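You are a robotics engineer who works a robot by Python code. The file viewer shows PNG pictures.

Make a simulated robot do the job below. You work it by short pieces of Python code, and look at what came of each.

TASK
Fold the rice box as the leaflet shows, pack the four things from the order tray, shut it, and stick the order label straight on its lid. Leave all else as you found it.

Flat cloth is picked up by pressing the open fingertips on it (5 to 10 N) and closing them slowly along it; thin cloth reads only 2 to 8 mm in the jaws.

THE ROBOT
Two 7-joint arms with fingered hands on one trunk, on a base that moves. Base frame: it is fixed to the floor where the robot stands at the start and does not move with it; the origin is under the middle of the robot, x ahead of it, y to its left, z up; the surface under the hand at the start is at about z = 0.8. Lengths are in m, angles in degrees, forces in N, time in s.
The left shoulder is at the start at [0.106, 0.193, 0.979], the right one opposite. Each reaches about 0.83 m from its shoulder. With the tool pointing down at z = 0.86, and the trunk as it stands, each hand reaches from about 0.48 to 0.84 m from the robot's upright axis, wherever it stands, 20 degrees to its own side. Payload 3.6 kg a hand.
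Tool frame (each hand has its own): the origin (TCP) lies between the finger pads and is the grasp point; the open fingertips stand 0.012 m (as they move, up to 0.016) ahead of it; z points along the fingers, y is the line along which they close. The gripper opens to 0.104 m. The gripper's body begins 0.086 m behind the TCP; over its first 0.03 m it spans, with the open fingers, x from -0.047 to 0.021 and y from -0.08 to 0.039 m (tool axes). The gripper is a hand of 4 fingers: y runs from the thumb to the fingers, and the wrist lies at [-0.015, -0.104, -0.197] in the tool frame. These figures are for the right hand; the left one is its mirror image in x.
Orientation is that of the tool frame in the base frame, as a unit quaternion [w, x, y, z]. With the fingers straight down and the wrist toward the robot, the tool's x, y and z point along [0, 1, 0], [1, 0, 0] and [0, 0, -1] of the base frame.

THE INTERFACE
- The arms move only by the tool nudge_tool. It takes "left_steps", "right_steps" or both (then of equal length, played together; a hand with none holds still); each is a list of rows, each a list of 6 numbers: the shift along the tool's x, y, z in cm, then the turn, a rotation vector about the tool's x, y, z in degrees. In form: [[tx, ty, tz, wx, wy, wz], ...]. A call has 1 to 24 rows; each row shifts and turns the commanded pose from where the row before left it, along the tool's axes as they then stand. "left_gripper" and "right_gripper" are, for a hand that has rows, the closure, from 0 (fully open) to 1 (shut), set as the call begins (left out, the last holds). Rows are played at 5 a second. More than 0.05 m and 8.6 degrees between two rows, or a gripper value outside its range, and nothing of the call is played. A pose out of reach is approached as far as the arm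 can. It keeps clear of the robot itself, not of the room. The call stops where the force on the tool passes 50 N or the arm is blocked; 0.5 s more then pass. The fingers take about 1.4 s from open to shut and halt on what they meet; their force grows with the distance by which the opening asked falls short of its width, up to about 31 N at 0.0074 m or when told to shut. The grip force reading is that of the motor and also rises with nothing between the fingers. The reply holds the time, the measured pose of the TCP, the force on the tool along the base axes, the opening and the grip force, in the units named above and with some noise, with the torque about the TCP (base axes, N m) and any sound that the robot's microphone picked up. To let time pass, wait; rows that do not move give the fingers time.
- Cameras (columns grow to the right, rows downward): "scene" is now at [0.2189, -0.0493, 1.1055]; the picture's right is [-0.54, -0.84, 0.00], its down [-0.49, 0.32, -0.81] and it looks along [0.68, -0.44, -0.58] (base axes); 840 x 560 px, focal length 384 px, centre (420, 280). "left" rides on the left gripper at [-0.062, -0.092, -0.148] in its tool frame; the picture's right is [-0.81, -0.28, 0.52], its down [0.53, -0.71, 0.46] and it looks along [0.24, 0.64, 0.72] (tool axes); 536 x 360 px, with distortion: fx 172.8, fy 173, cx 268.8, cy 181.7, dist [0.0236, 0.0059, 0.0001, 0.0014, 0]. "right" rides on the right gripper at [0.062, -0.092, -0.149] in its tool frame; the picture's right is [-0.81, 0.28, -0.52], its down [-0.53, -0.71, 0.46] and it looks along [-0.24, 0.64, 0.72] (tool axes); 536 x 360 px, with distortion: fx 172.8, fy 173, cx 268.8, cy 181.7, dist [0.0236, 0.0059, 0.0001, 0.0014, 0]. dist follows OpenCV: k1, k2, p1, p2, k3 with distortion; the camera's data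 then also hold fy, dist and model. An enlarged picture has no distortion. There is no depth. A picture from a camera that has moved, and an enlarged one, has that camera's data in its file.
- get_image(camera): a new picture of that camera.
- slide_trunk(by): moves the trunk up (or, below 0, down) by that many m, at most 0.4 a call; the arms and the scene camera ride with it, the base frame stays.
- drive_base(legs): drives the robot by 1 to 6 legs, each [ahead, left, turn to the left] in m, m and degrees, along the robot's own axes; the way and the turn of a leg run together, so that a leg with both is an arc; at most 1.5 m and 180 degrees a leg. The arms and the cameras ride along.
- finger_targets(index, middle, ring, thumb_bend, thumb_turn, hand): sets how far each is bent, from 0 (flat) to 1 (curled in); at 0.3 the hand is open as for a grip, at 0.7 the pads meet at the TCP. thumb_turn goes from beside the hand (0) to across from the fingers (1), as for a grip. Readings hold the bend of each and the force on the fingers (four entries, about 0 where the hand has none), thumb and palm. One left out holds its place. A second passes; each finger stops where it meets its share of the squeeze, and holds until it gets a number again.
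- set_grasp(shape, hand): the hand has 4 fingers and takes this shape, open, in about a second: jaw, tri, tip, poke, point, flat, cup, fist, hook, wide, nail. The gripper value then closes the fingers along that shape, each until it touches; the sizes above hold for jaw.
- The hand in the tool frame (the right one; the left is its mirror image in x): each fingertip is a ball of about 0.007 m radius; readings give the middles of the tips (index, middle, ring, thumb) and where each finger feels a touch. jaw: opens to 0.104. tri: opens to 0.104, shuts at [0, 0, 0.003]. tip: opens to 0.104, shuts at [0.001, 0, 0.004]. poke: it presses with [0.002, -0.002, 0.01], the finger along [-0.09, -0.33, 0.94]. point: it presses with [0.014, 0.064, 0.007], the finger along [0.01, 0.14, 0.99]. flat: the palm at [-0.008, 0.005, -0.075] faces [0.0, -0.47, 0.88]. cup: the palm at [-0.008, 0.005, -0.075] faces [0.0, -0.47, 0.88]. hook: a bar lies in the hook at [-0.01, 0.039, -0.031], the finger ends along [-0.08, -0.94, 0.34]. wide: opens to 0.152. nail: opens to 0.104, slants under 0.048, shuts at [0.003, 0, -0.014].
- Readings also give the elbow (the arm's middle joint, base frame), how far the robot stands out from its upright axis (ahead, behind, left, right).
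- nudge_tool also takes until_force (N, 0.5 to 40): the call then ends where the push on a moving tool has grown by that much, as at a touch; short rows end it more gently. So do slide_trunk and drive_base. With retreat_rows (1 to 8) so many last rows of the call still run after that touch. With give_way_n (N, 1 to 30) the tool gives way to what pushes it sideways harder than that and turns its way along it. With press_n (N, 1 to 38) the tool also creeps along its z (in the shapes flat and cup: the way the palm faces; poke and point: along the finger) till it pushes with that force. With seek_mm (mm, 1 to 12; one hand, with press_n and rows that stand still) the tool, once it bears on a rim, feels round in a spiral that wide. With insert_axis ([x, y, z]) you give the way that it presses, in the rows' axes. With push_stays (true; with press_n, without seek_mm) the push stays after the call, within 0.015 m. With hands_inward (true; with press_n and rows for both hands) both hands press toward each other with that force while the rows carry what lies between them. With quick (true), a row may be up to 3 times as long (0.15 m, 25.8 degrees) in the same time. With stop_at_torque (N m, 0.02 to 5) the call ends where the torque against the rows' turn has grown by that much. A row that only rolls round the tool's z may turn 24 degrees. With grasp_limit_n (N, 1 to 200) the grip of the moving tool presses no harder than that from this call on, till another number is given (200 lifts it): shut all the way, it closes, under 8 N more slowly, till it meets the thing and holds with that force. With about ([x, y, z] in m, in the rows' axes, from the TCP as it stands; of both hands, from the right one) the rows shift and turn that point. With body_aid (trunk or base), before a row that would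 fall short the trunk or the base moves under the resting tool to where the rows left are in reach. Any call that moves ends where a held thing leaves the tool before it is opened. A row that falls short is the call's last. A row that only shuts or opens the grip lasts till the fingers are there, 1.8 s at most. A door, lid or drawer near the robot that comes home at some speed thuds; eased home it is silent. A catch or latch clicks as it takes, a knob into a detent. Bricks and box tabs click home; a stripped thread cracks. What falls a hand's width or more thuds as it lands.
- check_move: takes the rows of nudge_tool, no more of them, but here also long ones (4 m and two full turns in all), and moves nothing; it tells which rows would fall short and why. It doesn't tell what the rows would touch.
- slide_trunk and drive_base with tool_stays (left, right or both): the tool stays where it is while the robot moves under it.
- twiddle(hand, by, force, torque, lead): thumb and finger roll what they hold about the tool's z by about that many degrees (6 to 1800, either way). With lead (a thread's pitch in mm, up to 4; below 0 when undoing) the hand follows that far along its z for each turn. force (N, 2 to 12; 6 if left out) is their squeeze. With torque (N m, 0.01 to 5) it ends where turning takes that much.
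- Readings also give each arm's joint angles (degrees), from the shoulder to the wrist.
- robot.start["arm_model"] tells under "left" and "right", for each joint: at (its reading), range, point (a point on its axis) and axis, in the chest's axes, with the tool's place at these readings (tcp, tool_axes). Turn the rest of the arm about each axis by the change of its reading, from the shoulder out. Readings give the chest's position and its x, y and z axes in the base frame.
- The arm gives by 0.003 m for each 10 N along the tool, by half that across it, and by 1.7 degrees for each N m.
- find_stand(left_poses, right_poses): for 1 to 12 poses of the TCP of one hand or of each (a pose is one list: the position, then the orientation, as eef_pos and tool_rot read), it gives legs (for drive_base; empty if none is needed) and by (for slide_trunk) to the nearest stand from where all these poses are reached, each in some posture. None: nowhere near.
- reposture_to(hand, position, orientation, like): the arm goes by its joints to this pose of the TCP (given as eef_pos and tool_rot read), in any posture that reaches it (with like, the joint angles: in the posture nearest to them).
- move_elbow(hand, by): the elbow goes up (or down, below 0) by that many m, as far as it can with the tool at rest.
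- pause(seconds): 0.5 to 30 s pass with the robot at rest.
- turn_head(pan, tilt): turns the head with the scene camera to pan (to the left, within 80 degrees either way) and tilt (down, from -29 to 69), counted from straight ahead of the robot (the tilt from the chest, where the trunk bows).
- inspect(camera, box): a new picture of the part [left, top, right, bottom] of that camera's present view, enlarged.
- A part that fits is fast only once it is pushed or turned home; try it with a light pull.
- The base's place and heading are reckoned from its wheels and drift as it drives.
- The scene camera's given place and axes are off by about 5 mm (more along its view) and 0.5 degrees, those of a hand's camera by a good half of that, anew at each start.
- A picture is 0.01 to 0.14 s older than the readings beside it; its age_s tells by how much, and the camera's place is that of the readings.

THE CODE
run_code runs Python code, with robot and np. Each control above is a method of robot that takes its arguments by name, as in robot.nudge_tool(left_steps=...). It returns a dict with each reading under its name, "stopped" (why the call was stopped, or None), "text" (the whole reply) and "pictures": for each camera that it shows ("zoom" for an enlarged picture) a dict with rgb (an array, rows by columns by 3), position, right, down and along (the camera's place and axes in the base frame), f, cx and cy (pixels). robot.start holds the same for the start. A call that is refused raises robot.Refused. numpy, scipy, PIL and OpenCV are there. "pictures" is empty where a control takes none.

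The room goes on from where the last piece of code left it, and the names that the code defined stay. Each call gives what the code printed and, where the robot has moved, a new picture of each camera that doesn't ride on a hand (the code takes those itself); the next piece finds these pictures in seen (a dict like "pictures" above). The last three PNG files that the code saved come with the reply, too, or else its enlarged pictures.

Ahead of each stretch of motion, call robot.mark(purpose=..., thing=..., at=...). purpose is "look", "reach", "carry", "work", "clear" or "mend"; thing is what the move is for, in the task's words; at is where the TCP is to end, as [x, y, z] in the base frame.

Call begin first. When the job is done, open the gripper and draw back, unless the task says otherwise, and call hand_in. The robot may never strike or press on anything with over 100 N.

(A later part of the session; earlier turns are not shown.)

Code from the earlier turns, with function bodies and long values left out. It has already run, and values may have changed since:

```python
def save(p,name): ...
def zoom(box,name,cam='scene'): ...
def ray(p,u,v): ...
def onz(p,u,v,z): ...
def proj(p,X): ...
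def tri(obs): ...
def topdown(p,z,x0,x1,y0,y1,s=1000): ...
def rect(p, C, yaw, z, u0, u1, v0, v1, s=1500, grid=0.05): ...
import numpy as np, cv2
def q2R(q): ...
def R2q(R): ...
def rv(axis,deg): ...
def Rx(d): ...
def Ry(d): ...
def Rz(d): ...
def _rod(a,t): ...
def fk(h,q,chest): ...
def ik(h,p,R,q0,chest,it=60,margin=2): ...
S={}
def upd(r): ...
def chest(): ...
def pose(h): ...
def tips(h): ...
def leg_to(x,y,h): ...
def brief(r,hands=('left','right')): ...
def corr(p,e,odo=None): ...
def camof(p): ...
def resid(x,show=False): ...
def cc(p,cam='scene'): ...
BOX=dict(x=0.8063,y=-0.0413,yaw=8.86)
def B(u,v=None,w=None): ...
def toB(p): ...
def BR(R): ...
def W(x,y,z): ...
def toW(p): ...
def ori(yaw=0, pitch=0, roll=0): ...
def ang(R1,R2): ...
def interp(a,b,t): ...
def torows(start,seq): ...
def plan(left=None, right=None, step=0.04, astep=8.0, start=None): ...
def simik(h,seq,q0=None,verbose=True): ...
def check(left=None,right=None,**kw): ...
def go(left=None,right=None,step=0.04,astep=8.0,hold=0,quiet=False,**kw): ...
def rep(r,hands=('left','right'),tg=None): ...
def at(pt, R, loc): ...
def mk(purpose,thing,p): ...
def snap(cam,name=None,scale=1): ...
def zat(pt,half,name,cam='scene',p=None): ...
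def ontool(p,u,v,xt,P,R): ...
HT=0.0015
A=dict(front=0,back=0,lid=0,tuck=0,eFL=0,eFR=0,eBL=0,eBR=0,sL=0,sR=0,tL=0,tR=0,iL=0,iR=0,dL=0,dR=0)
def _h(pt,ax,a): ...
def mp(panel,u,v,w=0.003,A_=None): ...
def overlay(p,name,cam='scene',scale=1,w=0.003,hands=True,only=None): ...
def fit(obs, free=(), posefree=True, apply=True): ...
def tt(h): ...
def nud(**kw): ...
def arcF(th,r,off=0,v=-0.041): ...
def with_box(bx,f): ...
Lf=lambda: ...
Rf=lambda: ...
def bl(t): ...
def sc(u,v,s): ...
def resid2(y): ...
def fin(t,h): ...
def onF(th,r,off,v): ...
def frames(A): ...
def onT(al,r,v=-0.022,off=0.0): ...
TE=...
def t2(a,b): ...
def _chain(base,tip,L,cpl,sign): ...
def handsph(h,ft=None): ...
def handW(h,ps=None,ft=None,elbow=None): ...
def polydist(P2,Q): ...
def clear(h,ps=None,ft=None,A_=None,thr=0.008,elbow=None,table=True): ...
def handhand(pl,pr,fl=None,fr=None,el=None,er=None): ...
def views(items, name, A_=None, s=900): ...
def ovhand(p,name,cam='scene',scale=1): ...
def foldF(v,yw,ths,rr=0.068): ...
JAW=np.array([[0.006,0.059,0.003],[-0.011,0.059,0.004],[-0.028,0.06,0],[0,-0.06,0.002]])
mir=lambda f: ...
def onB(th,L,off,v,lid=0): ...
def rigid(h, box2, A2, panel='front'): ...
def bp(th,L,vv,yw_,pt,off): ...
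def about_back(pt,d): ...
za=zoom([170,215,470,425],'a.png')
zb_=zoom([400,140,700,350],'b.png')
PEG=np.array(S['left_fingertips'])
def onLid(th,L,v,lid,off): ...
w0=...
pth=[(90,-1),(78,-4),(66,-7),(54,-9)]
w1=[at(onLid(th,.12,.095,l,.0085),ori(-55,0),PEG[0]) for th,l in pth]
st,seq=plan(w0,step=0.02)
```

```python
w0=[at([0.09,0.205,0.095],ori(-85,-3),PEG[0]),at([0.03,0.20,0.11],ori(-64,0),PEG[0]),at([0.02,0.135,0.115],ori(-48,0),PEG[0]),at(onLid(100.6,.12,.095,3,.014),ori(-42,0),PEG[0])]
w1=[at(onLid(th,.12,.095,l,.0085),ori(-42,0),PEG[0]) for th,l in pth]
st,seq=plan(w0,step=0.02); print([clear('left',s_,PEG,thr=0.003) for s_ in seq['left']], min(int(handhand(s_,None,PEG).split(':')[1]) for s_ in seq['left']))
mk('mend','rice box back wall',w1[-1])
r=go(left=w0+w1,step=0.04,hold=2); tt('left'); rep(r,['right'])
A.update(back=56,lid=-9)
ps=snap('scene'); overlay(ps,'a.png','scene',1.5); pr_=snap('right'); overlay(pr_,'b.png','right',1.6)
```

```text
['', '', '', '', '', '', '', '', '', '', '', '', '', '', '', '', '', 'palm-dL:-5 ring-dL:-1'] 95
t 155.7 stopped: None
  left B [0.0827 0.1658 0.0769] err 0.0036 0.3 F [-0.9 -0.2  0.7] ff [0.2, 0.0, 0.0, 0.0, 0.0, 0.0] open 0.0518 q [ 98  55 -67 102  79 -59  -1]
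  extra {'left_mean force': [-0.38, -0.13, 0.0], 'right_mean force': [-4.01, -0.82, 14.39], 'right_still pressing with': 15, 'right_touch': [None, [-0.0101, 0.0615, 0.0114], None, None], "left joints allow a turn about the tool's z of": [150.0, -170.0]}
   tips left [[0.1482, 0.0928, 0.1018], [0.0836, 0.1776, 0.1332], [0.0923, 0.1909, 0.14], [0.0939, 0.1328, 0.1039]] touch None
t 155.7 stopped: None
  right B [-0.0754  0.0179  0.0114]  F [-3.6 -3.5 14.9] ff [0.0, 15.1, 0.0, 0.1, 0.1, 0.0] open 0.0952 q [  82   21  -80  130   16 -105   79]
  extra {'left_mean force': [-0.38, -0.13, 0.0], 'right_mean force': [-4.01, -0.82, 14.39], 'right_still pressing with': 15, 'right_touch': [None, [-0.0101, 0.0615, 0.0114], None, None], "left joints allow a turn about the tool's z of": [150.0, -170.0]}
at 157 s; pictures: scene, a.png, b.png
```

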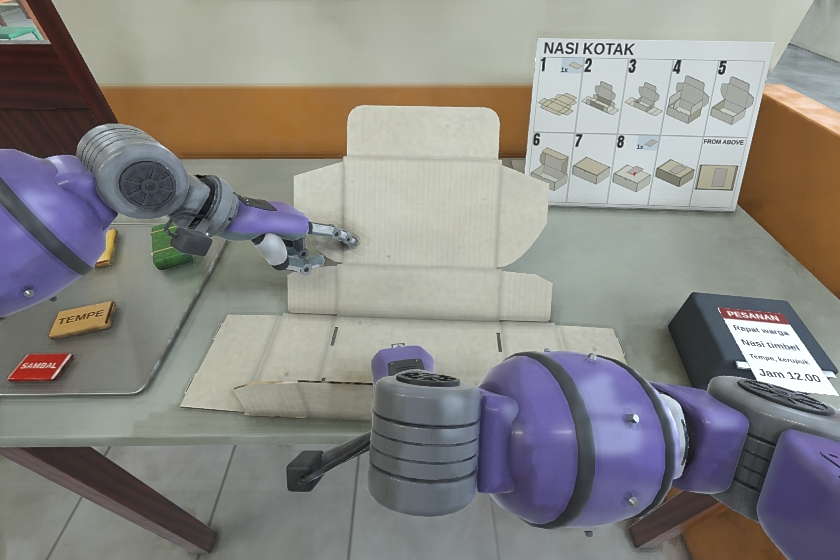

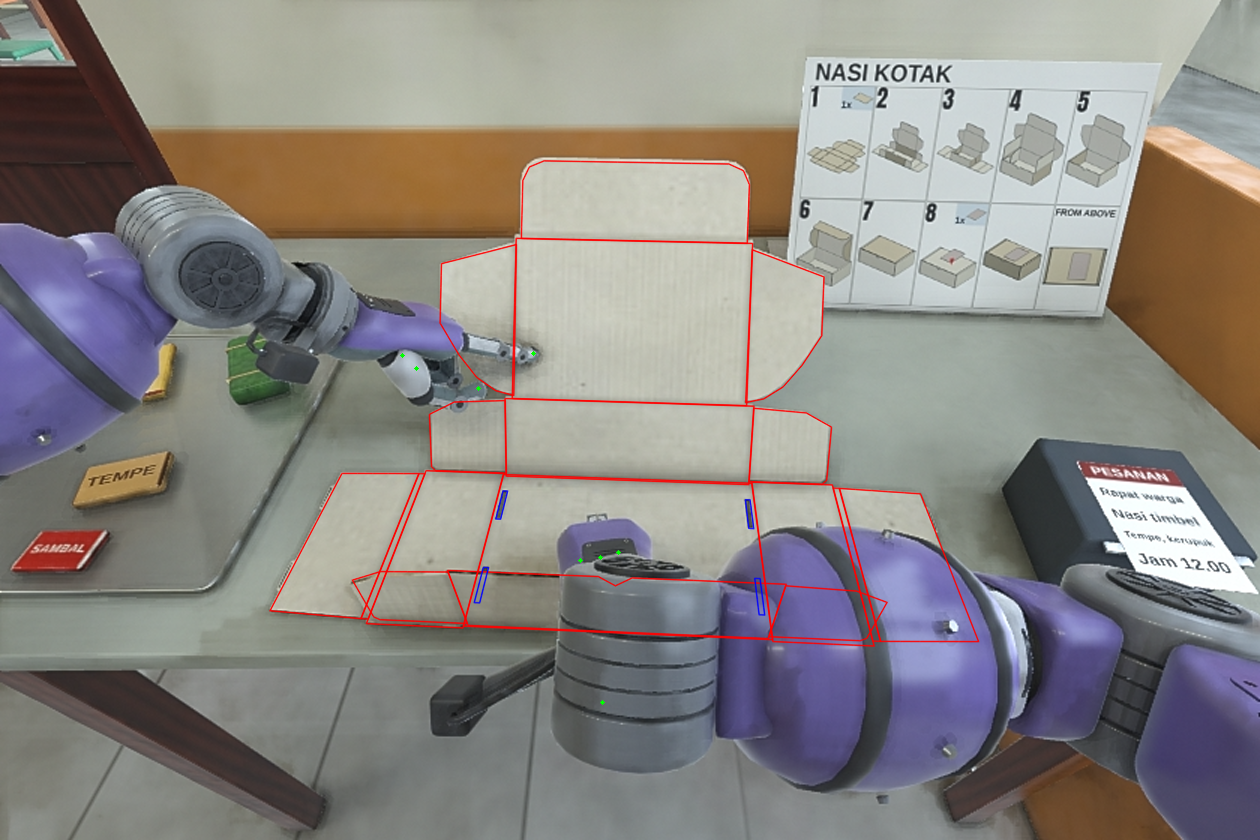

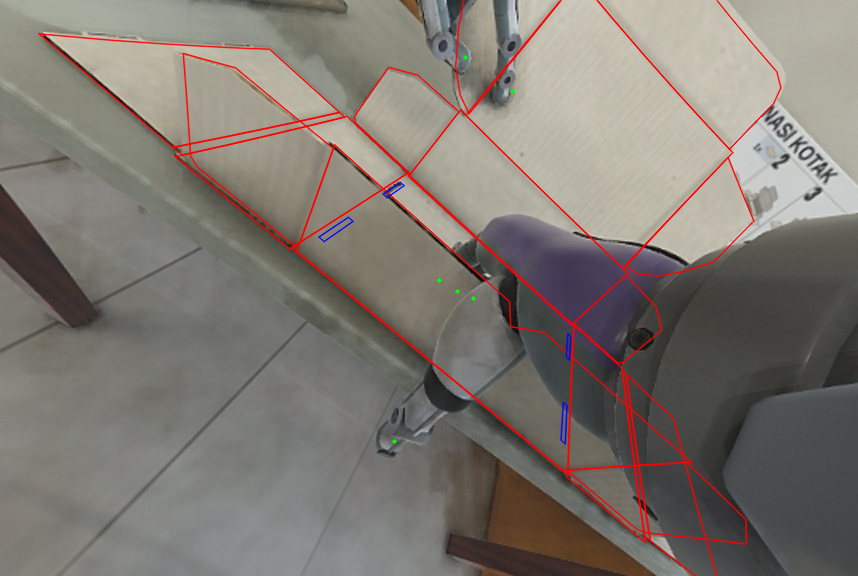

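```python
w2=[at(onLid(72,.12,.10,-3,.012),ori(-45,0),PEG[0]),at(onLid(85,.12,.16,0,.03),ori(-55,0),PEG[0]),at([0.06,0.215,0.10],ori(-70,0),PEG[0])]
mk('mend','rice box back wall',w2[-1])
r=go(left=w2,step=0.03,hold=2); tt('left')
za=zoom([200,100,600,366],'a.png')
```

```text
t 159.1 stopped: None
  left B [0.0377 0.3122 0.0744] err 0.0026 0.3 F [ 0.6 -0.3  0.3] ff [0.0, 0.0, 0.1, 0.1, 0.1, 0.0] open 0.0505 q [ 93  66 -60  84 111 -73 -62]
  extra {'left_mean force': [0.33, -0.05, 0.1], 'right_mean force': [-3.51, -0.76, 15.19], 'right_still pressing with': 15, 'right_touch': [None, [-0.0101, 0.0622, 0.0114], None, None], "left joints allow a turn about the tool's z of": [120.0, -210.0]}
   tips left [[0.0596, 0.2174, 0.0996], [0.0438, 0.3226, 0.1307], [0.0576, 0.3303, 0.1375], [0.0322, 0.278, 0.1015]] touch None
at 159 s; pictures: scene, a.png
```

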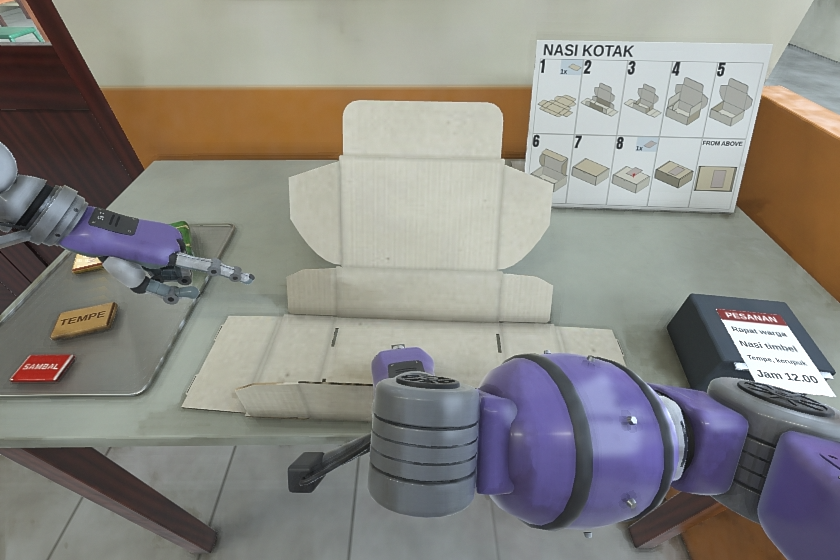

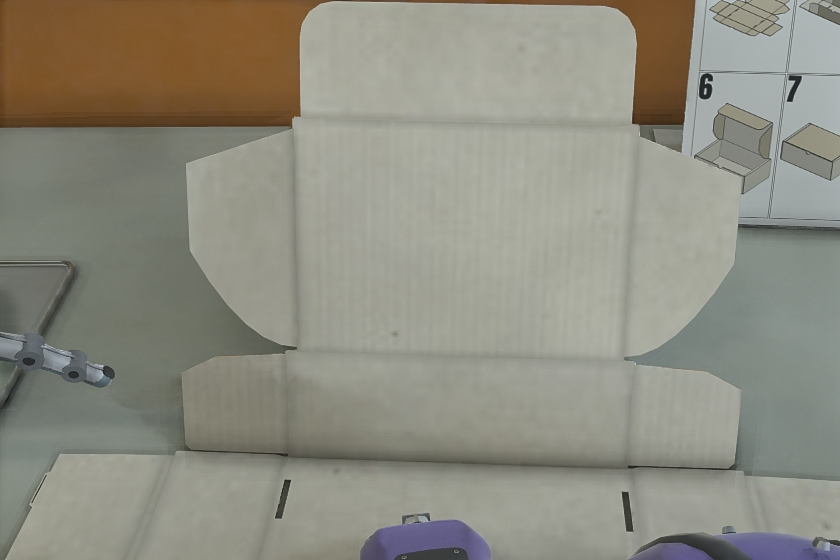

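```python
fit([(za,'scene',('iL',.073,.2837),(60,454)),(za,'scene',('base',.042,.1166),(283,499)),(za,'scene',('base',.042,-.1166),(628,511)),(za,'scene',('eBL',.139,.1946),(181,374)),(za,'scene',('dL',.2804,.1811),(186,163)),(za,'scene',('dL',.2252,.1811),(190,249)),(za,'scene',('lid',.311,.113),(292,118)),(za,'scene',('eBR',.139,-.1946),(742,390)),(za,'scene',('dR',.2804,-.1811),(742,177)),(za,'scene',('lid',.311,-.113),(640,126)),(za,'scene',('back',.157,-.12),(636,361)),(za,'scene',('sR',.0805,-.2015),(743,471))],free=('back','lid','dL'))
print(BOX)
```

```text
fit [  0.6478   0.0201 -27.4299] {'back': np.float64(58.7), 'lid': np.float64(-1.9), 'dL': np.float64(10.5)} res mm [0.8 0.8 0.7 0.7 0.5 0.6 0.6 0.6 0.4 0.2 1.  0.7]
{'x': np.float64(0.6478469775613561), 'y': np.float64(0.020139728481028366), 'yaw': np.float64(-27.429891605135023)}
at 159 s; pictures: none, as the robot has not moved
```

```python
def bq(th,L,vv,yw_,pt,off,lid): return at(onB(th,L,off,vv,lid),ori(yw_,pt),PEG[0])
w0=[at([0.12,0.225,0.095],ori(-72,3),PEG[0]),bq(58.7,.14,.21,-74,8,.03,-2),bq(58.7,.14,.15,-76,8,.028,-2)]
w1=[bq(66,.14,.143,-78,8,.012,4),bq(78,.13,.136,-84,5,.010,6),bq(90,.118,.13,-90,2,.008,6),bq(101,.103,.127,-92,-2,.006,5),bq(112,.09,.124,-92,-5,.005,4),at([0.036,0.123,0.075],ori(-92,-5),[-0.007,0.097,-0.027])]
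st,seq=plan(w0,step=0.02); print([clear('left',s_,PEG,thr=0.003) for s_ in seq['left']]); check(w0+w1)
mk('mend','rice box back wall',w1[-1])
r=go(left=w0+w1,step=0.03,hold=2); tt('left'); print(S['left_fingertips'][0])
A.update(back=125,lid=4)
ps=snap('scene'); pr_=snap('right'); overlay(pr_,'b.png','right',1.6)
```

```text
['', '', '', '', '', '', '', '', '', '', '']
left rows 12 worst [0.0036 0.3912 3.    ] q [ 97  52 -63  83 104 -82 -68] elbowW [0.2782 0.4203 1.0456]
left hand would fall short: row 4 (row 4: the arm is stretched; short by 0.007 m and 1.0 degrees; another posture of the arm reaches the last pose; with body_aid the robot looks for a place from which the rows are in reach)
left fingertips at the last pose, as now bent (base frame): [[0.735, 0.117, 0.872], [0.803, 0.193, 0.913], [0.817, 0.188, 0.919], [0.762, 0.176, 0.88]]
t 163.0 stopped: None
  left B [0.1586 0.303  0.0648] err 0.1388 22.0 F [ 0.  -0.7  0.1] ff [0.1, 0.0, 0.1, 0.0, 0.0, 0.0] open 0.0505 q [110  29 -59  11 107 -90 -97]
  extra {'left hand out of reach, approached as far as the arm can': 'row 6 (row 6: the arm is stretched; short by 0.006 m and 0.0 degrees)', 'right_still pressing with': 15, 'right_touch': [None, [-0.0102, 0.062, 0.011], None, None], "left joints allow a turn about the tool's z of": [0.0, 0.0]}
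   tips left [[0.173, 0.2106, 0.1019], [0.1637, 0.3196, 0.1196], [0.1778, 0.3272, 0.126], [0.1499, 0.2727, 0.0955]] touch None
[-0.012, 0.0967, -0.0248]
at 163 s; pictures: scene, b.png
```

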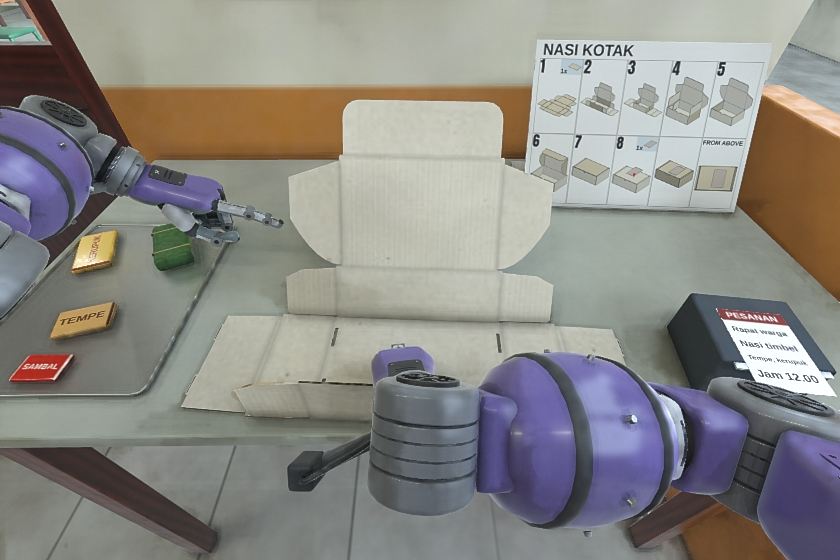

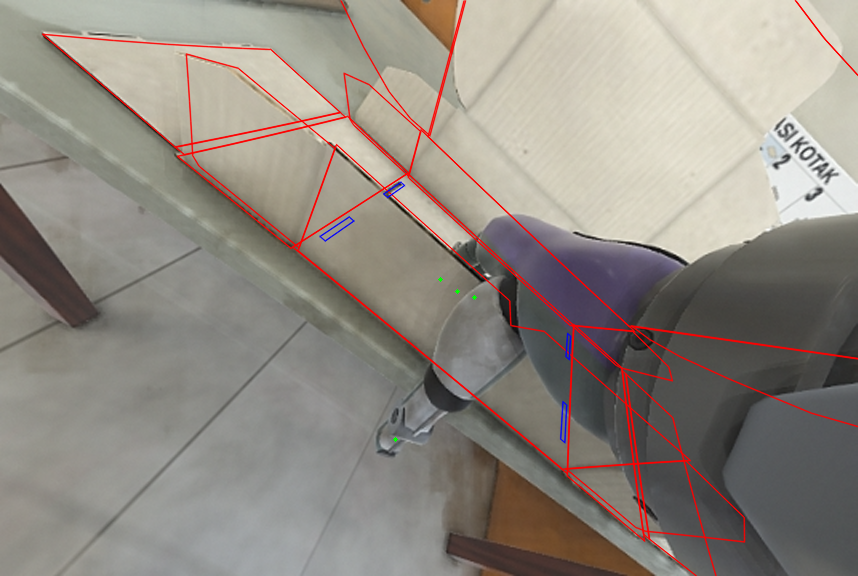

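```python
A.update(back=58.7,lid=-2)
w0=[bq(58.7,.14,.15,-68,8,.026,-2)]
w1[0]=bq(66,.14,.145,-73,8,.012,4); w1[1]=bq(78,.13,.137,-82,5,.010,6)
check(w0+w1)
r=go(left=w0+w1,step=0.03,hold=2); tt('left'); print(S['left_fingertips'][0])
A.update(back=125,lid=4)
ps=snap('scene'); pr_=snap('right'); overlay(pr_,'b.png','right',1.6)
```

```text
left rows 10 worst [ 0.0652 12.8339  9.    ] q [ 113   16  -82    4  115 -105 -106] elbowW [0.3839 0.2495 1.0803]
every row is in reach
left fingertips at the last pose, as now bent (base frame): [[0.735, 0.117, 0.873], [0.803, 0.193, 0.914], [0.817, 0.188, 0.921], [0.762, 0.176, 0.881]]
t 168.8 stopped: None
  left B [0.0486 0.222  0.0585] err 0.0029 0.7 F [1.4 0.8 1.1] ff [2.0, 0.0, 0.0, 0.0, 0.0, 0.0] open 0.0488 q [ 96  52 -63  83 104 -82 -68]
  extra {'left_mean force': [0.85, -0.43, 1.85], 'left_touch': [[-0.015, 0.1006, -0.0201], None, None, None], 'right_mean force': [-3.31, -0.31, 14.92], 'right_still pressing with': 15, 'right_touch': [None, [-0.0106, 0.0619, 0.0106], None, None], "left joints allow a turn about the tool's z of": [120.0, -210.0]}
   tips left [[0.0343, 0.128, 0.0727], [0.0578, 0.2248, 0.1152], [0.0735, 0.2263, 0.1223], [0.0307, 0.1901, 0.083]] touch [[-0.015, 0.1006, -0.0201], None, None, None]
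[-0.0115, 0.093, -0.0215]
at 169 s; pictures: scene, b.png
```

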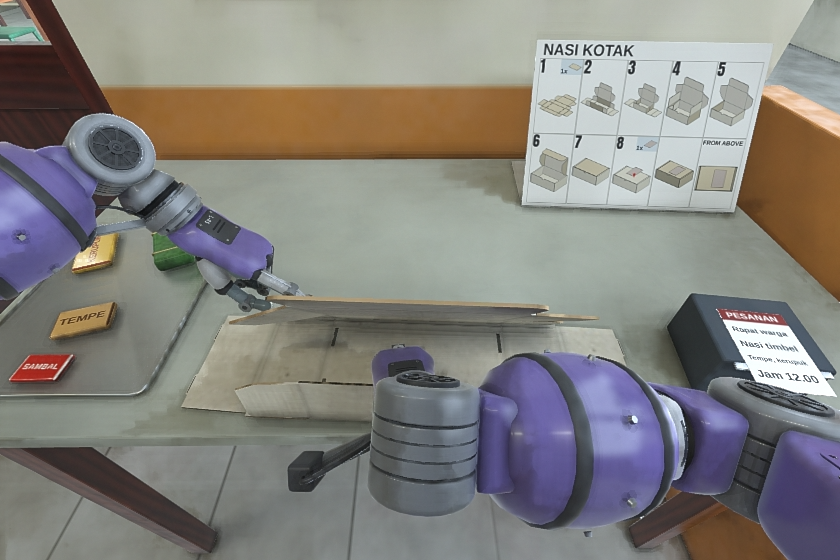

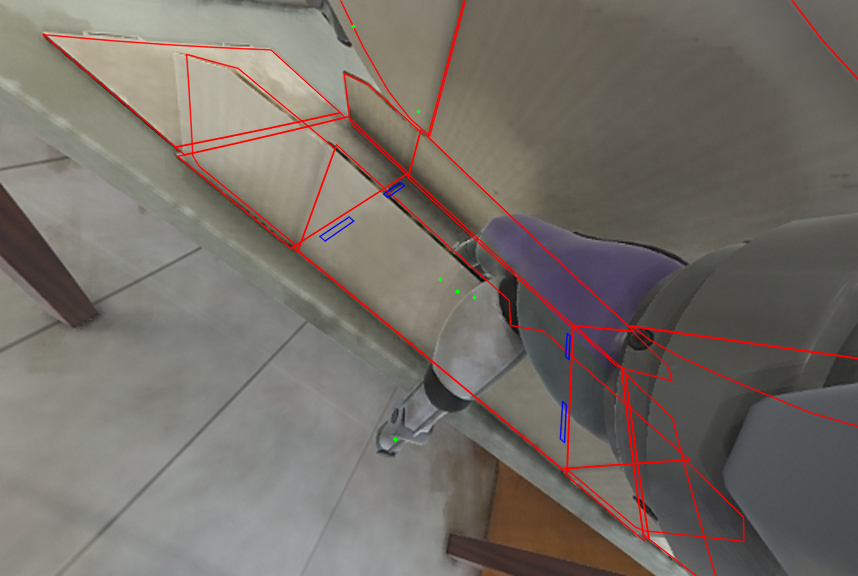

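```python
pl,Rl=pose('left'); t0=toB(tips('left')[0])
wp=[(pl+B(about_back(t0,d)-t0+[0,dv,0])-B(0,0,0),Rl) for d,dv in((2.5,0),(2.5,0),(-12,0),(-32,0.002),(-50,0.008))]
pre=at([0.104,0.178,0.02],ori(-88,-8),PEG[0])
print(clear('left',pre,PEG,dict(A,back=86,lid=0)))
mk('reach','rice box rear left ear',pre)
r=go(left=wp+[pre],step=0.025,hold=2); tt('left')
za=zoom([170,100,630,420],'a.png'); A.update(back=87,lid=0); overlay(za,'b.png')
```

```text
t 172.0 stopped: None
  left B [0.1119 0.2788 0.0087] err 0.0016 0.7 F [-0.3  0.3 -0.2] ff [0.1, 0.1, 0.1, 0.0, 0.1, 0.0] open 0.0506 q [ 99  40 -65  52  99 -85 -84]
  extra {'left_mean force': [0.38, 0.29, -0.23], 'right_mean force': [-3.64, -0.13, 15.29], 'right_still pressing with': 15, 'right_touch': [None, [-0.0101, 0.0621, 0.0105], None, None], "left joints allow a turn about the tool's z of": [20.0, -230.0]}
   tips left [[0.1031, 0.1797, 0.0181], [0.1214, 0.2781, 0.0654], [0.1371, 0.28, 0.0725], [0.096, 0.2443, 0.0309]] touch None
at 172 s; pictures: scene, a.png, b.png
```

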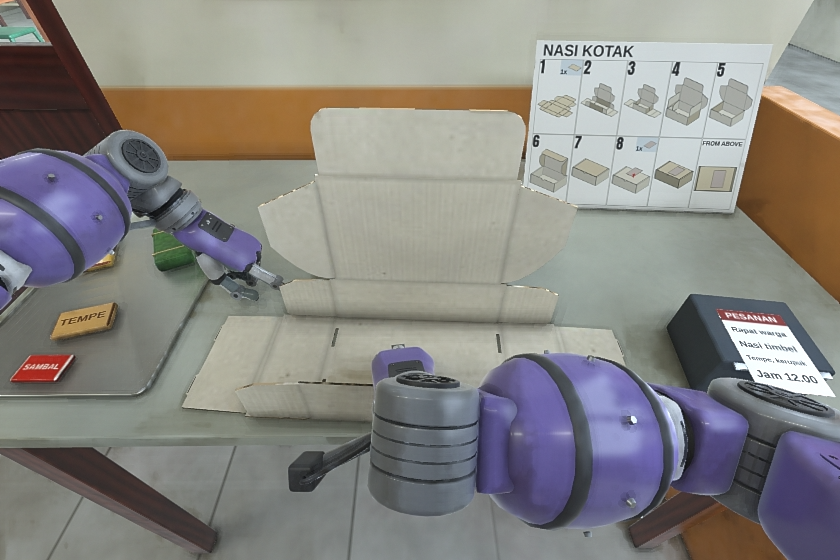

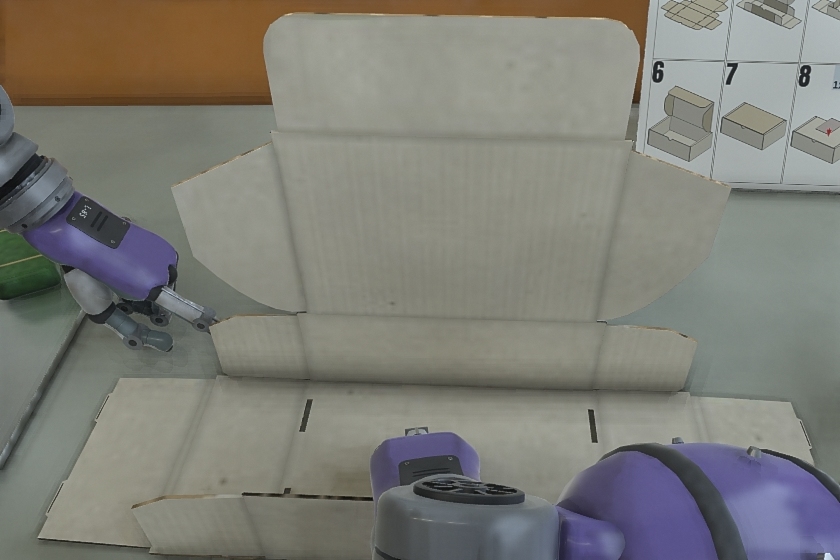

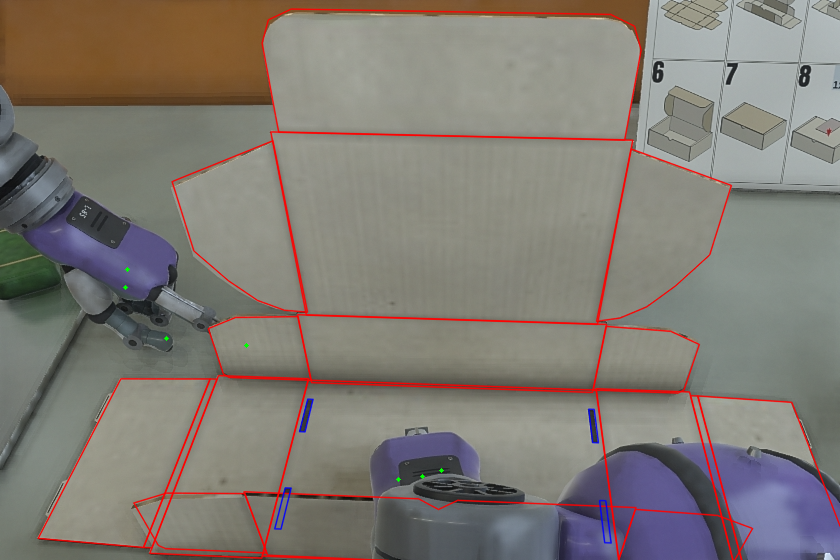

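```python
def earpt(su,sv,psi,r,off,w):
    t=np.radians(psi); d=np.array([-su*np.sin(t),sv*np.cos(t)]); n=np.array([su*np.cos(t),sv*np.sin(t)])
    return np.r_[np.array([su*.079,sv*.120])+r*d+off*n,w]
E=[(0,-88,.018),(15,-86,.019),(32,-83,.021),(50,-78,.023),(70,-73,.025),(90,-68,.027),(108,-64,.028),(126,-62,.029)]
wp=[at(earpt(1,1,ps_,.06,.0085,w),ori(yw_,-8),PEG[0]) for ps_,yw_,w in E]
for w_,e in zip(wp,E): print(e[0],clear('left',w_,PEG,dict(A,eBL=e[0])),'|',handhand(w_,None,PEG))
mk('work','rice box rear left ear',wp[-1])
r=go(left=wp,step=0.025,hold=2); tt('left'); print(S['left_fingertips'][0])
A['eBL']=122; za=zoom([200,250,440,420],'a.png'); overlay(za,'b.png')
```

```text
0 index-eBL:-2 indextip-eBL:-1 | indextip/index:166
15 indextip-eBL:-1 index-eBL:1 | indextip/index:157
32 indextip-eBL:-1 index-eBL:4 | indextip/index:144
50 indextip-eBL:-1 index-eBL:7 | indextip/index:128
70 indextip-eBL:-0 | indextip/index:107
90 indextip-eBL:0 | indextip/index:86
108 indextip-eBL:0 | indextip/index:69
126 indextip-eBL:1 | indextip/index:57
t 175.3 stopped: None
  left B [-0.0126  0.1845  0.019 ] err 0.0020 0.2 F [-0.   1.6  1.1] ff [1.0, 0.0, 0.1, 0.0, 0.1, 0.1] open 0.0511 q [ 89  63 -68 112  84 -61 -20]
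  extra {'left_mean force': [-0.01, 0.73, 0.23], 'left_touch': [[0.0014, 0.1034, -0.0239], None, None, None], 'right_mean force': [-3.07, -0.49, 15.19], 'right_still pressing with': 15, 'right_touch': [None, [-0.0098, 0.0619, 0.0107], None, None], "left joints allow a turn about the tool's z of": [170.0, -160.0]}
   tips left [[0.0316, 0.0975, 0.0285], [-0.0043, 0.1885, 0.0758], [0.0088, 0.1972, 0.0829], [-0.0116, 0.1467, 0.0415]] touch [[0.0014, 0.1034, -0.0239], None, None, None]
[-0.002, 0.0953, -0.0228]
at 175 s; pictures: scene, a.png, b.png
```

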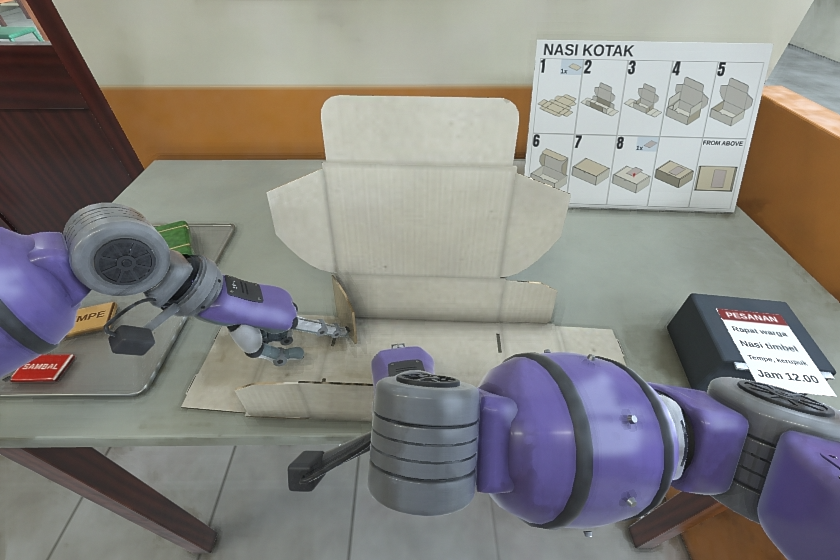

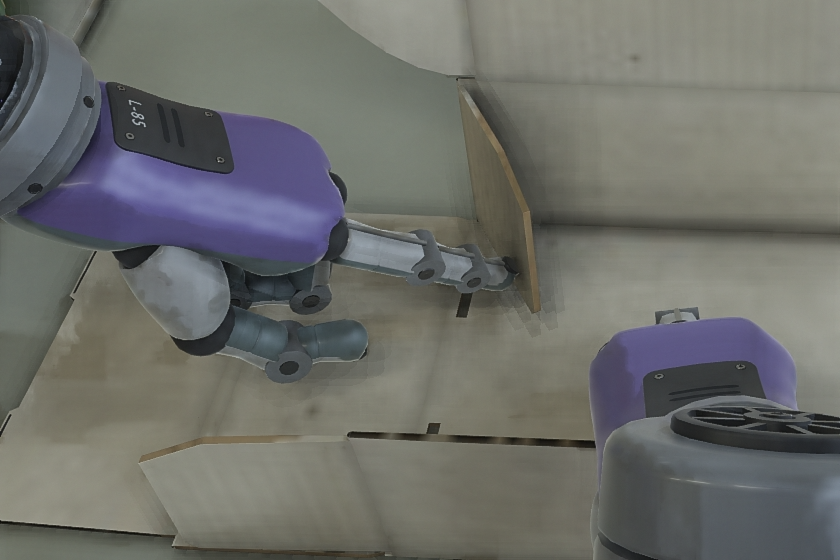

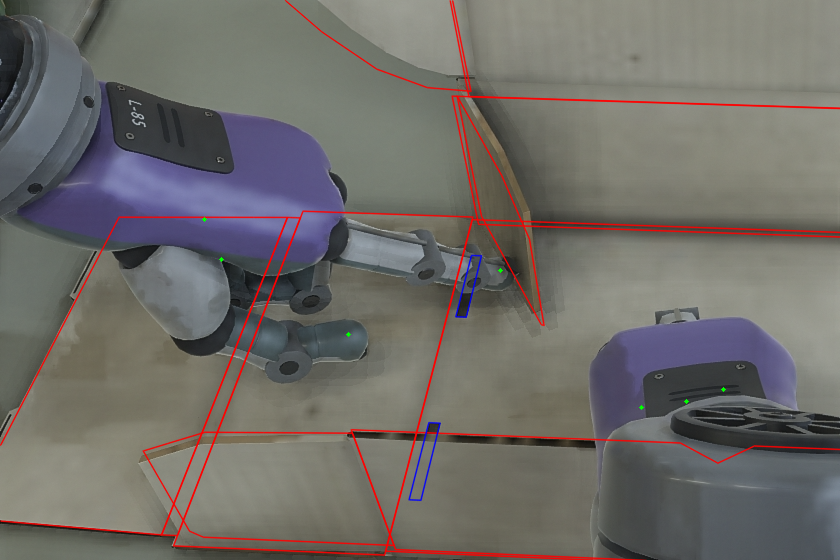

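```python
wp=[at(earpt(1,1,132,.06,.0085,.024),ori(-62,-8),PEG[0])]*2+[at(earpt(1,1,105,.06,.009,.024),ori(-64,-8),PEG[0]),at(earpt(1,1,70,.06,.012,.024),ori(-72,-8),PEG[0]),
    at([-0.03,0.215,0.025],ori(-80,-8),PEG[0]),at([-0.09,0.218,0.022],ori(-86,-8),PEG[0]),at([-0.105,0.182,0.018],ori(-88,-8),PEG[0])]
st,seq=plan(wp,step=0.02); print([clear('left',s_,PEG,dict(A,eBL=130),thr=0.004) for s_ in seq['left']],min(int(handhand(s_,None,PEG).split(':')[1]) for s_ in seq['left'])); check(wp)
mk('reach','rice box front left ear',wp[-1])
r=go(left=wp,step=0.035,hold=1); tt('left')
A['eBL']=88; za=zoom([200,250,440,420],'a.png'); overlay(za,'b.png'); pl_=snap('left','c.png',1.6)
```

```text
['indextip-eBL:-1', 'indextip-eBL:-1', '', '', '', '', '', '', '', '', '', '', '', '', '', ''] 55
left rows 10 worst [0. 0. 5.] q [ 82  81 -66 112 106 -65 -67] elbowW [0.1467 0.4935 1.082 ]
every row is in reach
left fingertips at the last pose, as now bent (base frame): [[0.638, 0.238, 0.815], [0.703, 0.309, 0.865], [0.717, 0.304, 0.871], [0.664, 0.29, 0.83]]
t 180.6 stopped: None
  left B [-0.0947  0.2825  0.0065] err 0.0023 0.2 F [-0.5  0.2  0.3] ff [0.0, 0.0, 0.1, 0.0, 0.0, 0.1] open 0.0506 q [ 78  80 -62 112 105 -65 -67]
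  extra {'right_still pressing with': 15, 'right_touch': [None, [-0.0126, 0.0622, 0.0111], None, None], "left joints allow a turn about the tool's z of": [150.0, -140.0]}
   tips left [[-0.1024, 0.1838, 0.0174], [-0.0854, 0.2822, 0.0633], [-0.0698, 0.2842, 0.0704], [-0.1105, 0.248, 0.0289]] touch None
at 181 s; pictures: scene, a.png, b.png, c.png
```

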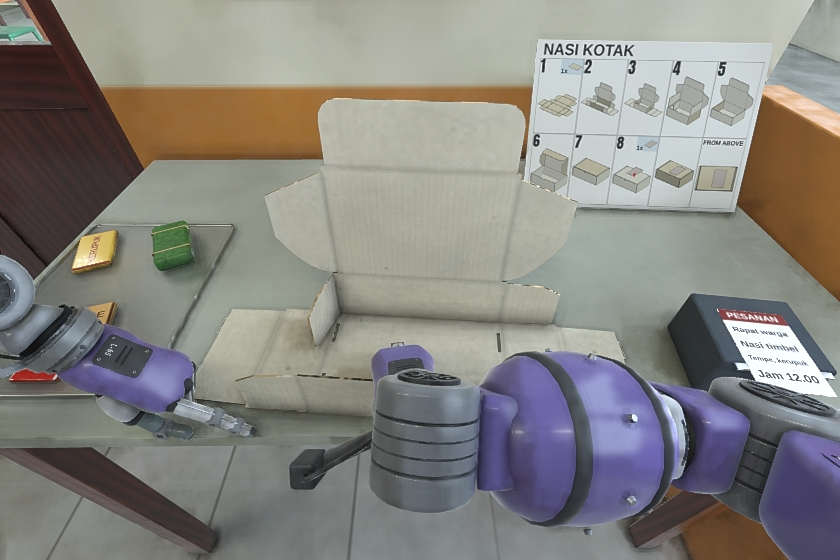

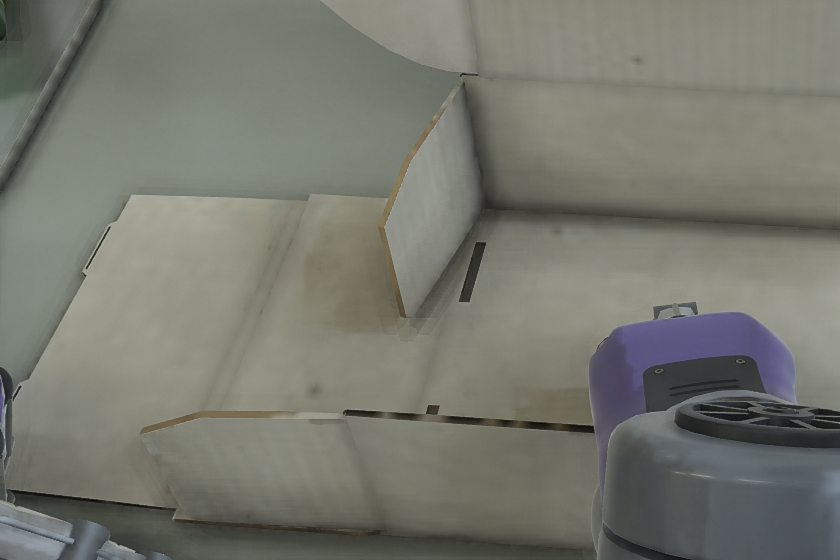

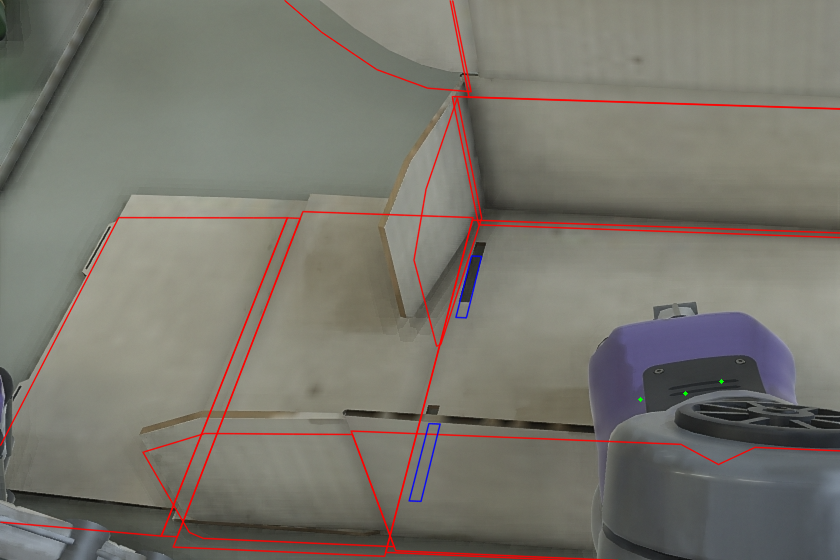

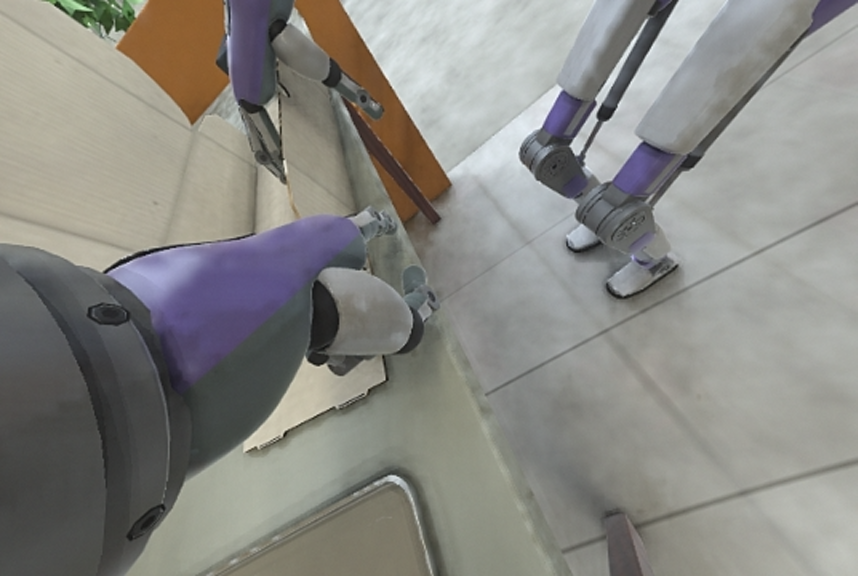

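```python
ps=seen['scene']; A['eBL']=78
fit([(za,'scene',('iL',.073,.2837),(131,195)),(za,'scene',('sL',.0805,.2015),(309,195)),(za,'scene',('base',.042,.1166),(472,272)),(za,'scene',('sL',-.0805,.2015),(173,518)),(za,'scene',('front',-.1566,.12,0),(343,414)),(za,'scene',('eFL',-.139,.1946,0),(141,433)),(za,'scene',('eBL',.139,.1946,.0015),(382,226)),(za,'scene',('eBL',.086,.1946,.0015),(403,315)),(za,'scene',('lid',.157,.113),(478,75)),
(ps,'scene',('base',.042,-.1166),(499.5,342)),(ps,'scene',('iR',.073,-.2837),(615,331)),(ps,'scene',('dR',.2804,-.1811),(577,201)),(ps,'scene',('eBR',.139,-.1946),(560,295))],free=('front','back','lid','eBL'))
print(toB(tips('left')),toB(tips('right')))
```

```text
fit [  0.6526   0.0192 -29.0892] {'front': np.float64(92.6), 'back': np.float64(83.9), 'lid': np.float64(-0.2), 'eBL': np.float64(78.1)} res mm [1.  1.3 0.6 0.6 1.  0.6 1.  0.6 0.9 1.1 2.4 0.  0.3]
[[-0.1123  0.1792  0.0174]
 [-0.0982  0.2781  0.0633]
 [-0.0826  0.2806  0.0704]
 [-0.1223  0.2433  0.0289]] [[-0.0207  0.0338  0.0098]
 [-0.0162  0.0164  0.0089]
 [-0.0117  0.0024  0.0123]
 [-0.1344  0.0025  0.0061]]
at 181 s; pictures: none, as the robot has not moved
```

```python
E=[(0,-88,.017),(15,-89,.018),(32,-90,.020),(50,-91,.022),(70,-92,.024),(90,-93,.026),(110,-94,.027),(124,-95,.027),(136,-95,.027)]
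wp=[at(earpt(-1,1,ps_,.061,.0085,w),ori(yw_,-9),PEG[0]) for ps_,yw_,w in E]
for w_,e in zip(wp,E): print(e[0],clear('left',w_,PEG,dict(A,eFL=e[0])),'|',handhand(w_,None,PEG))
mk('work','rice box front left ear',wp[-1])
r=go(left=wp,step=0.025,hold=2); tt('left'); print(S['left_fingertips'][0]); rep(r,['right'])
A['eFL']=126; za=zoom([200,270,440,440],'a.png'); overlay(za,'b.png')
```

```text
0 index-eFL:-0 indextip-eFL:0 | indextip/index:147
15 indextip-eFL:1 index-eFL:3 | indextip/index:141
32 indextip-eFL:1 index-eFL:6 | indextip/index:131
50 indextip-eFL:1 | indextip/index:118
70 indextip-eFL:0 | indextip/index:100
90 indextip-eFL:0 | indextip/index:80
110 indextip-eFL:-0 | indextip/index:58
124 indextip-eFL:-1 | indextip/index:44
136 indextip-eFL:-1 ring-eBL:3 middle-eBL:7 index-eFL:8 | indextip/index:34
t 184.3 stopped: None
  left B [-0.0079  0.1811  0.0195] err 0.0024 0.5 F [ 1.   0.8 -0.7] ff [0.6, 0.0, 0.1, 0.0, 0.0, 0.0] open 0.0518 q [ 92  53 -66  97  97 -77 -61]
  extra {'left_mean force': [0.67, 0.26, 0.13], 'left_touch': [[-0.0047, 0.1038, -0.024], None, None, None], 'right_mean force': [4.7, -0.82, 14.82], 'right_still pressing with': 15, 'right_touch': [None, [-0.0119, 0.0626, 0.0112], None, None], "left joints allow a turn about the tool's z of": [140.0, -190.0]}
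   tips left [[-0.0166, 0.0826, 0.0303], [0.0012, 0.1789, 0.0763], [0.0169, 0.179, 0.0834], [-0.0275, 0.1483, 0.0414]] touch [[-0.0047, 0.1038, -0.024], None, None, None]
[-0.0009, 0.096, -0.0261]
t 184.3 stopped: None
  right B [-0.0765  0.0154  0.0109]  F [ 3.2  1.3 14.8] ff [0.0, 15.0, 0.0, 0.0, 0.0, 0.0] open 0.0956 q [  81   21  -80  130   16 -104   79]
  extra {'left_mean force': [0.67, 0.26, 0.13], 'left_touch': [[-0.0047, 0.1038, -0.024], None, None, None], 'right_mean force': [4.7, -0.82, 14.82], 'right_still pressing with': 15, 'right_touch': [None, [-0.0119, 0.0626, 0.0112], None, None], "left joints allow a turn about the tool's z of": [140.0, -190.0]}
at 185 s; pictures: scene, a.png, b.png
```

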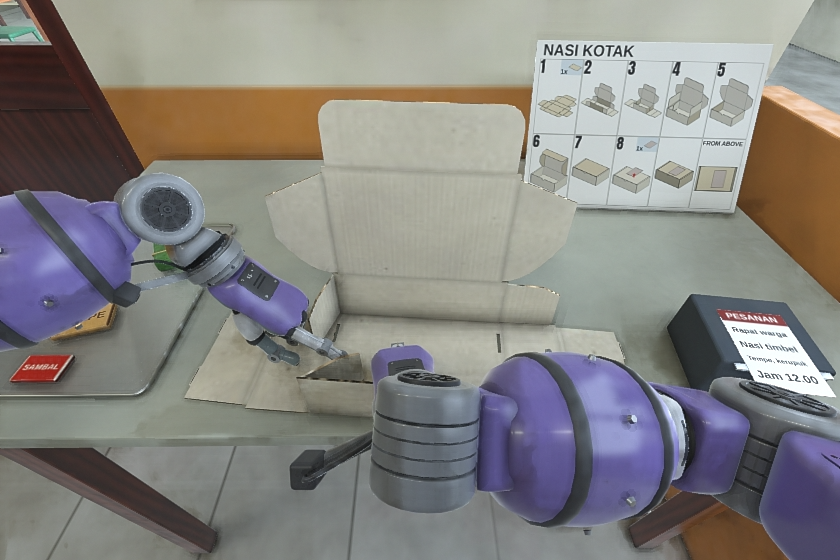

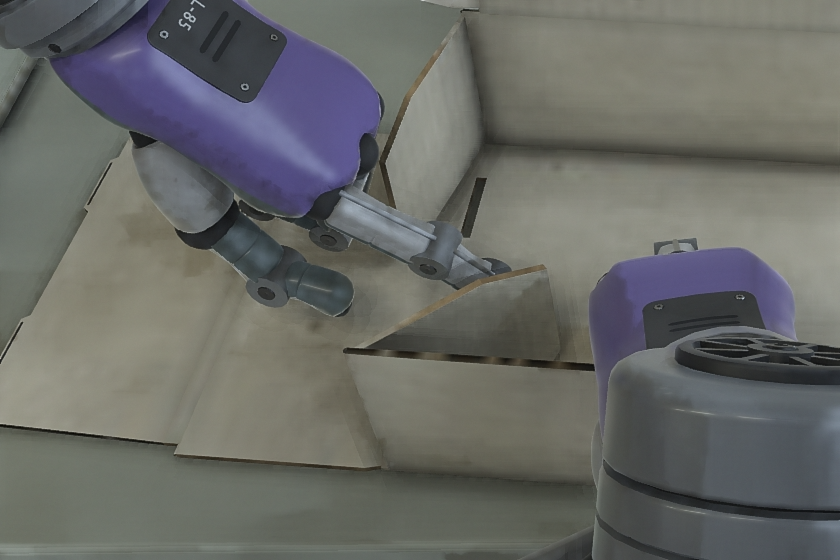

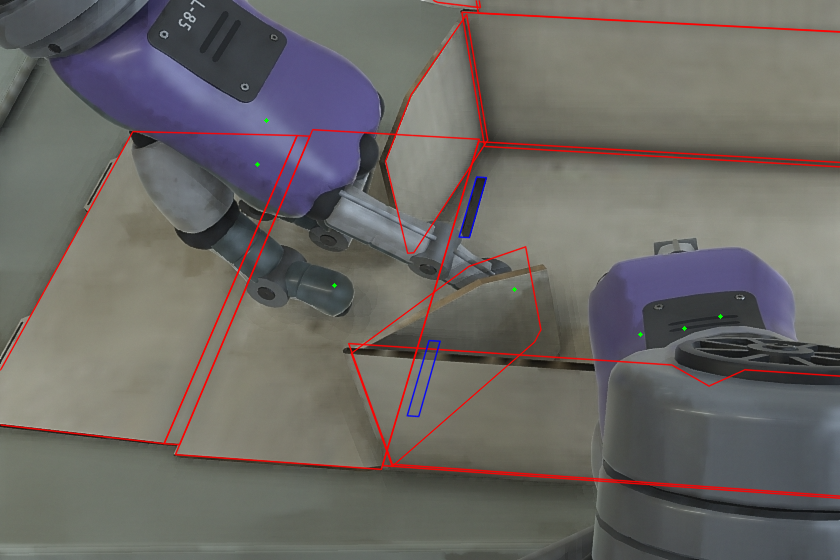

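```python
pr,Rr=pose('right')
wl=[at(earpt(-1,1,105,.061,.009,.028),ori(-93,-9),PEG[0]),at(earpt(-1,1,72,.061,.014,.035),ori(-88,-8),PEG[0]),at([-0.03,0.165,0.11],ori(-65,-3),PEG[0]),at([-0.02,0.13,0.145],ori(-45,0),PEG[0])]
wr=[(pr+[0,0,0.004],Rr),(pr+[0,0,0.04],Rr),at([-0.02,0.0,0.115],ori(14,0),JAW[1]),at([-0.01,-0.08,0.125],ori(38,0),JAW[1])]
A['eFL']=90
st,seq=plan(wl,wr,step=0.03)
for a,b in zip(seq['left'],seq['right']): print(clear('left',a,PEG,thr=0.004),'|',clear('right',b,thr=0.004),'|',handhand(a,b))
check(wl,wr)
```

```text
index-eFL:-9 indextip-eFL:1 | middletip-base:1 palm-front:1 indextip-base:2 | indextip/index:49
indextip-eFL:-8 index-eFL:-4 | palm-front:3 middletip-base:3 | indextip/index:65
indextip-eFL:4 |  | indextip/indextip:85
 |  | indextip/indextip:106
 |  | indextip/indextip:116
 |  | indextip/indextip:127
 |  | indextip/index:140
 |  | indextip/index:151
 |  | indextip/index:163
 |  | indextip/index:176
 |  | indextip/index:190
left rows 9 worst [0. 0. 8.] q [ 90  85 -58 132  90 -55  -3] elbowW [0.1325 0.4987 1.109 ]
right rows 9 worst [0.0015 0.2738 7.    ] q [ 94  54 -59 142  59 -81  46] elbowW [ 0.2627 -0.4349  1.0441]
every row is in reach
left fingertips at the last pose, as now bent (base frame): [[0.709, 0.141, 0.953], [0.691, 0.249, 0.978], [0.704, 0.256, 0.984], [0.675, 0.205, 0.948]]
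right fingertips at the last pose, as now bent (base frame): [[0.599, -0.03, 0.917], [0.602, -0.046, 0.916], [0.607, -0.062, 0.919], [0.485, -0.053, 0.922]]
at 187 s; pictures: scene
```

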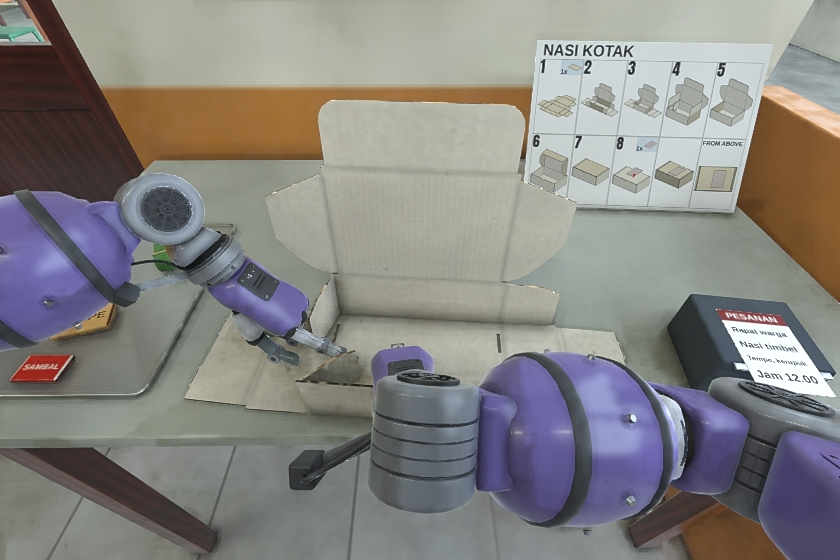

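```python
mk('clear','rice box front left ear',wl[-1])
r=go(left=wl[:2],step=0.025)
r=go(wl[2:],[(pr+[0,0,0.085],Rr),at([0.0,-0.09,0.125],ori(42,0),JAW[1])],step=0.035)
r=robot.set_grasp(shape='jaw',hand='left'); upd(r)
r=robot.finger_targets(index=0.0,middle=1.0,ring=1.0,thumb_bend=0.98,thumb_turn=0.85,hand='right'); upd(r); print(S['right_fingertips'],S['left_fingertips'])
za=zoom([200,250,440,420],'a.png'); overlay(za,'b.png')
```

```text
t 188.0 stopped: None
  left B [-0.0163  0.2521  0.0246] err 0.0005 0.5 F [0.3 0.4 0.1] ff [0.0, 0.0, 0.0, 0.0, 0.1, 0.1] open 0.0511 q [ 89  62 -62  95 102 -77 -66]
  extra {'right_still pressing with': 15, 'right_touch': [None, [-0.0108, 0.0608, 0.0114], None, None], "left joints allow a turn about the tool's z of": [130.0, -140.0]}
t 190.9 stopped: None
  left B [-0.0806  0.206   0.1213] err 0.0012 0.4 F [-0.1 -0.2  0.9] ff [0.0, 0.0, 0.0, 0.1, 0.0, 0.1] open 0.051 q [ 88  85 -56 133  90 -56  -2]
  right B [-0.0492 -0.1216  0.1192] err 0.0100 2.0 F [ 0.1  0.  -0.1] ff [0.0, 0.0, 0.0, 0.1, 0.1, 0.1] open 0.0955 q [ 97  59 -63 137  65 -74  38]
  extra {"left joints allow a turn about the tool's z of": [190.0, -30.0], "right joints allow a turn about the tool's z of": [120.0, -210.0]}
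[[0.0115, 0.0938, -0.022], [-0.01, 0.0022, -0.0083], [-0.0267, 0.0006, -0.0056], [0.0179, 0.0347, -0.0311]] [[-0.0063, 0.0571, 0.0032], [0.011, 0.0593, 0.0038], [0.0262, 0.0599, 0.0007], [0.0001, -0.059, 0.0018]]
at 193 s; pictures: scene, a.png, b.png
```

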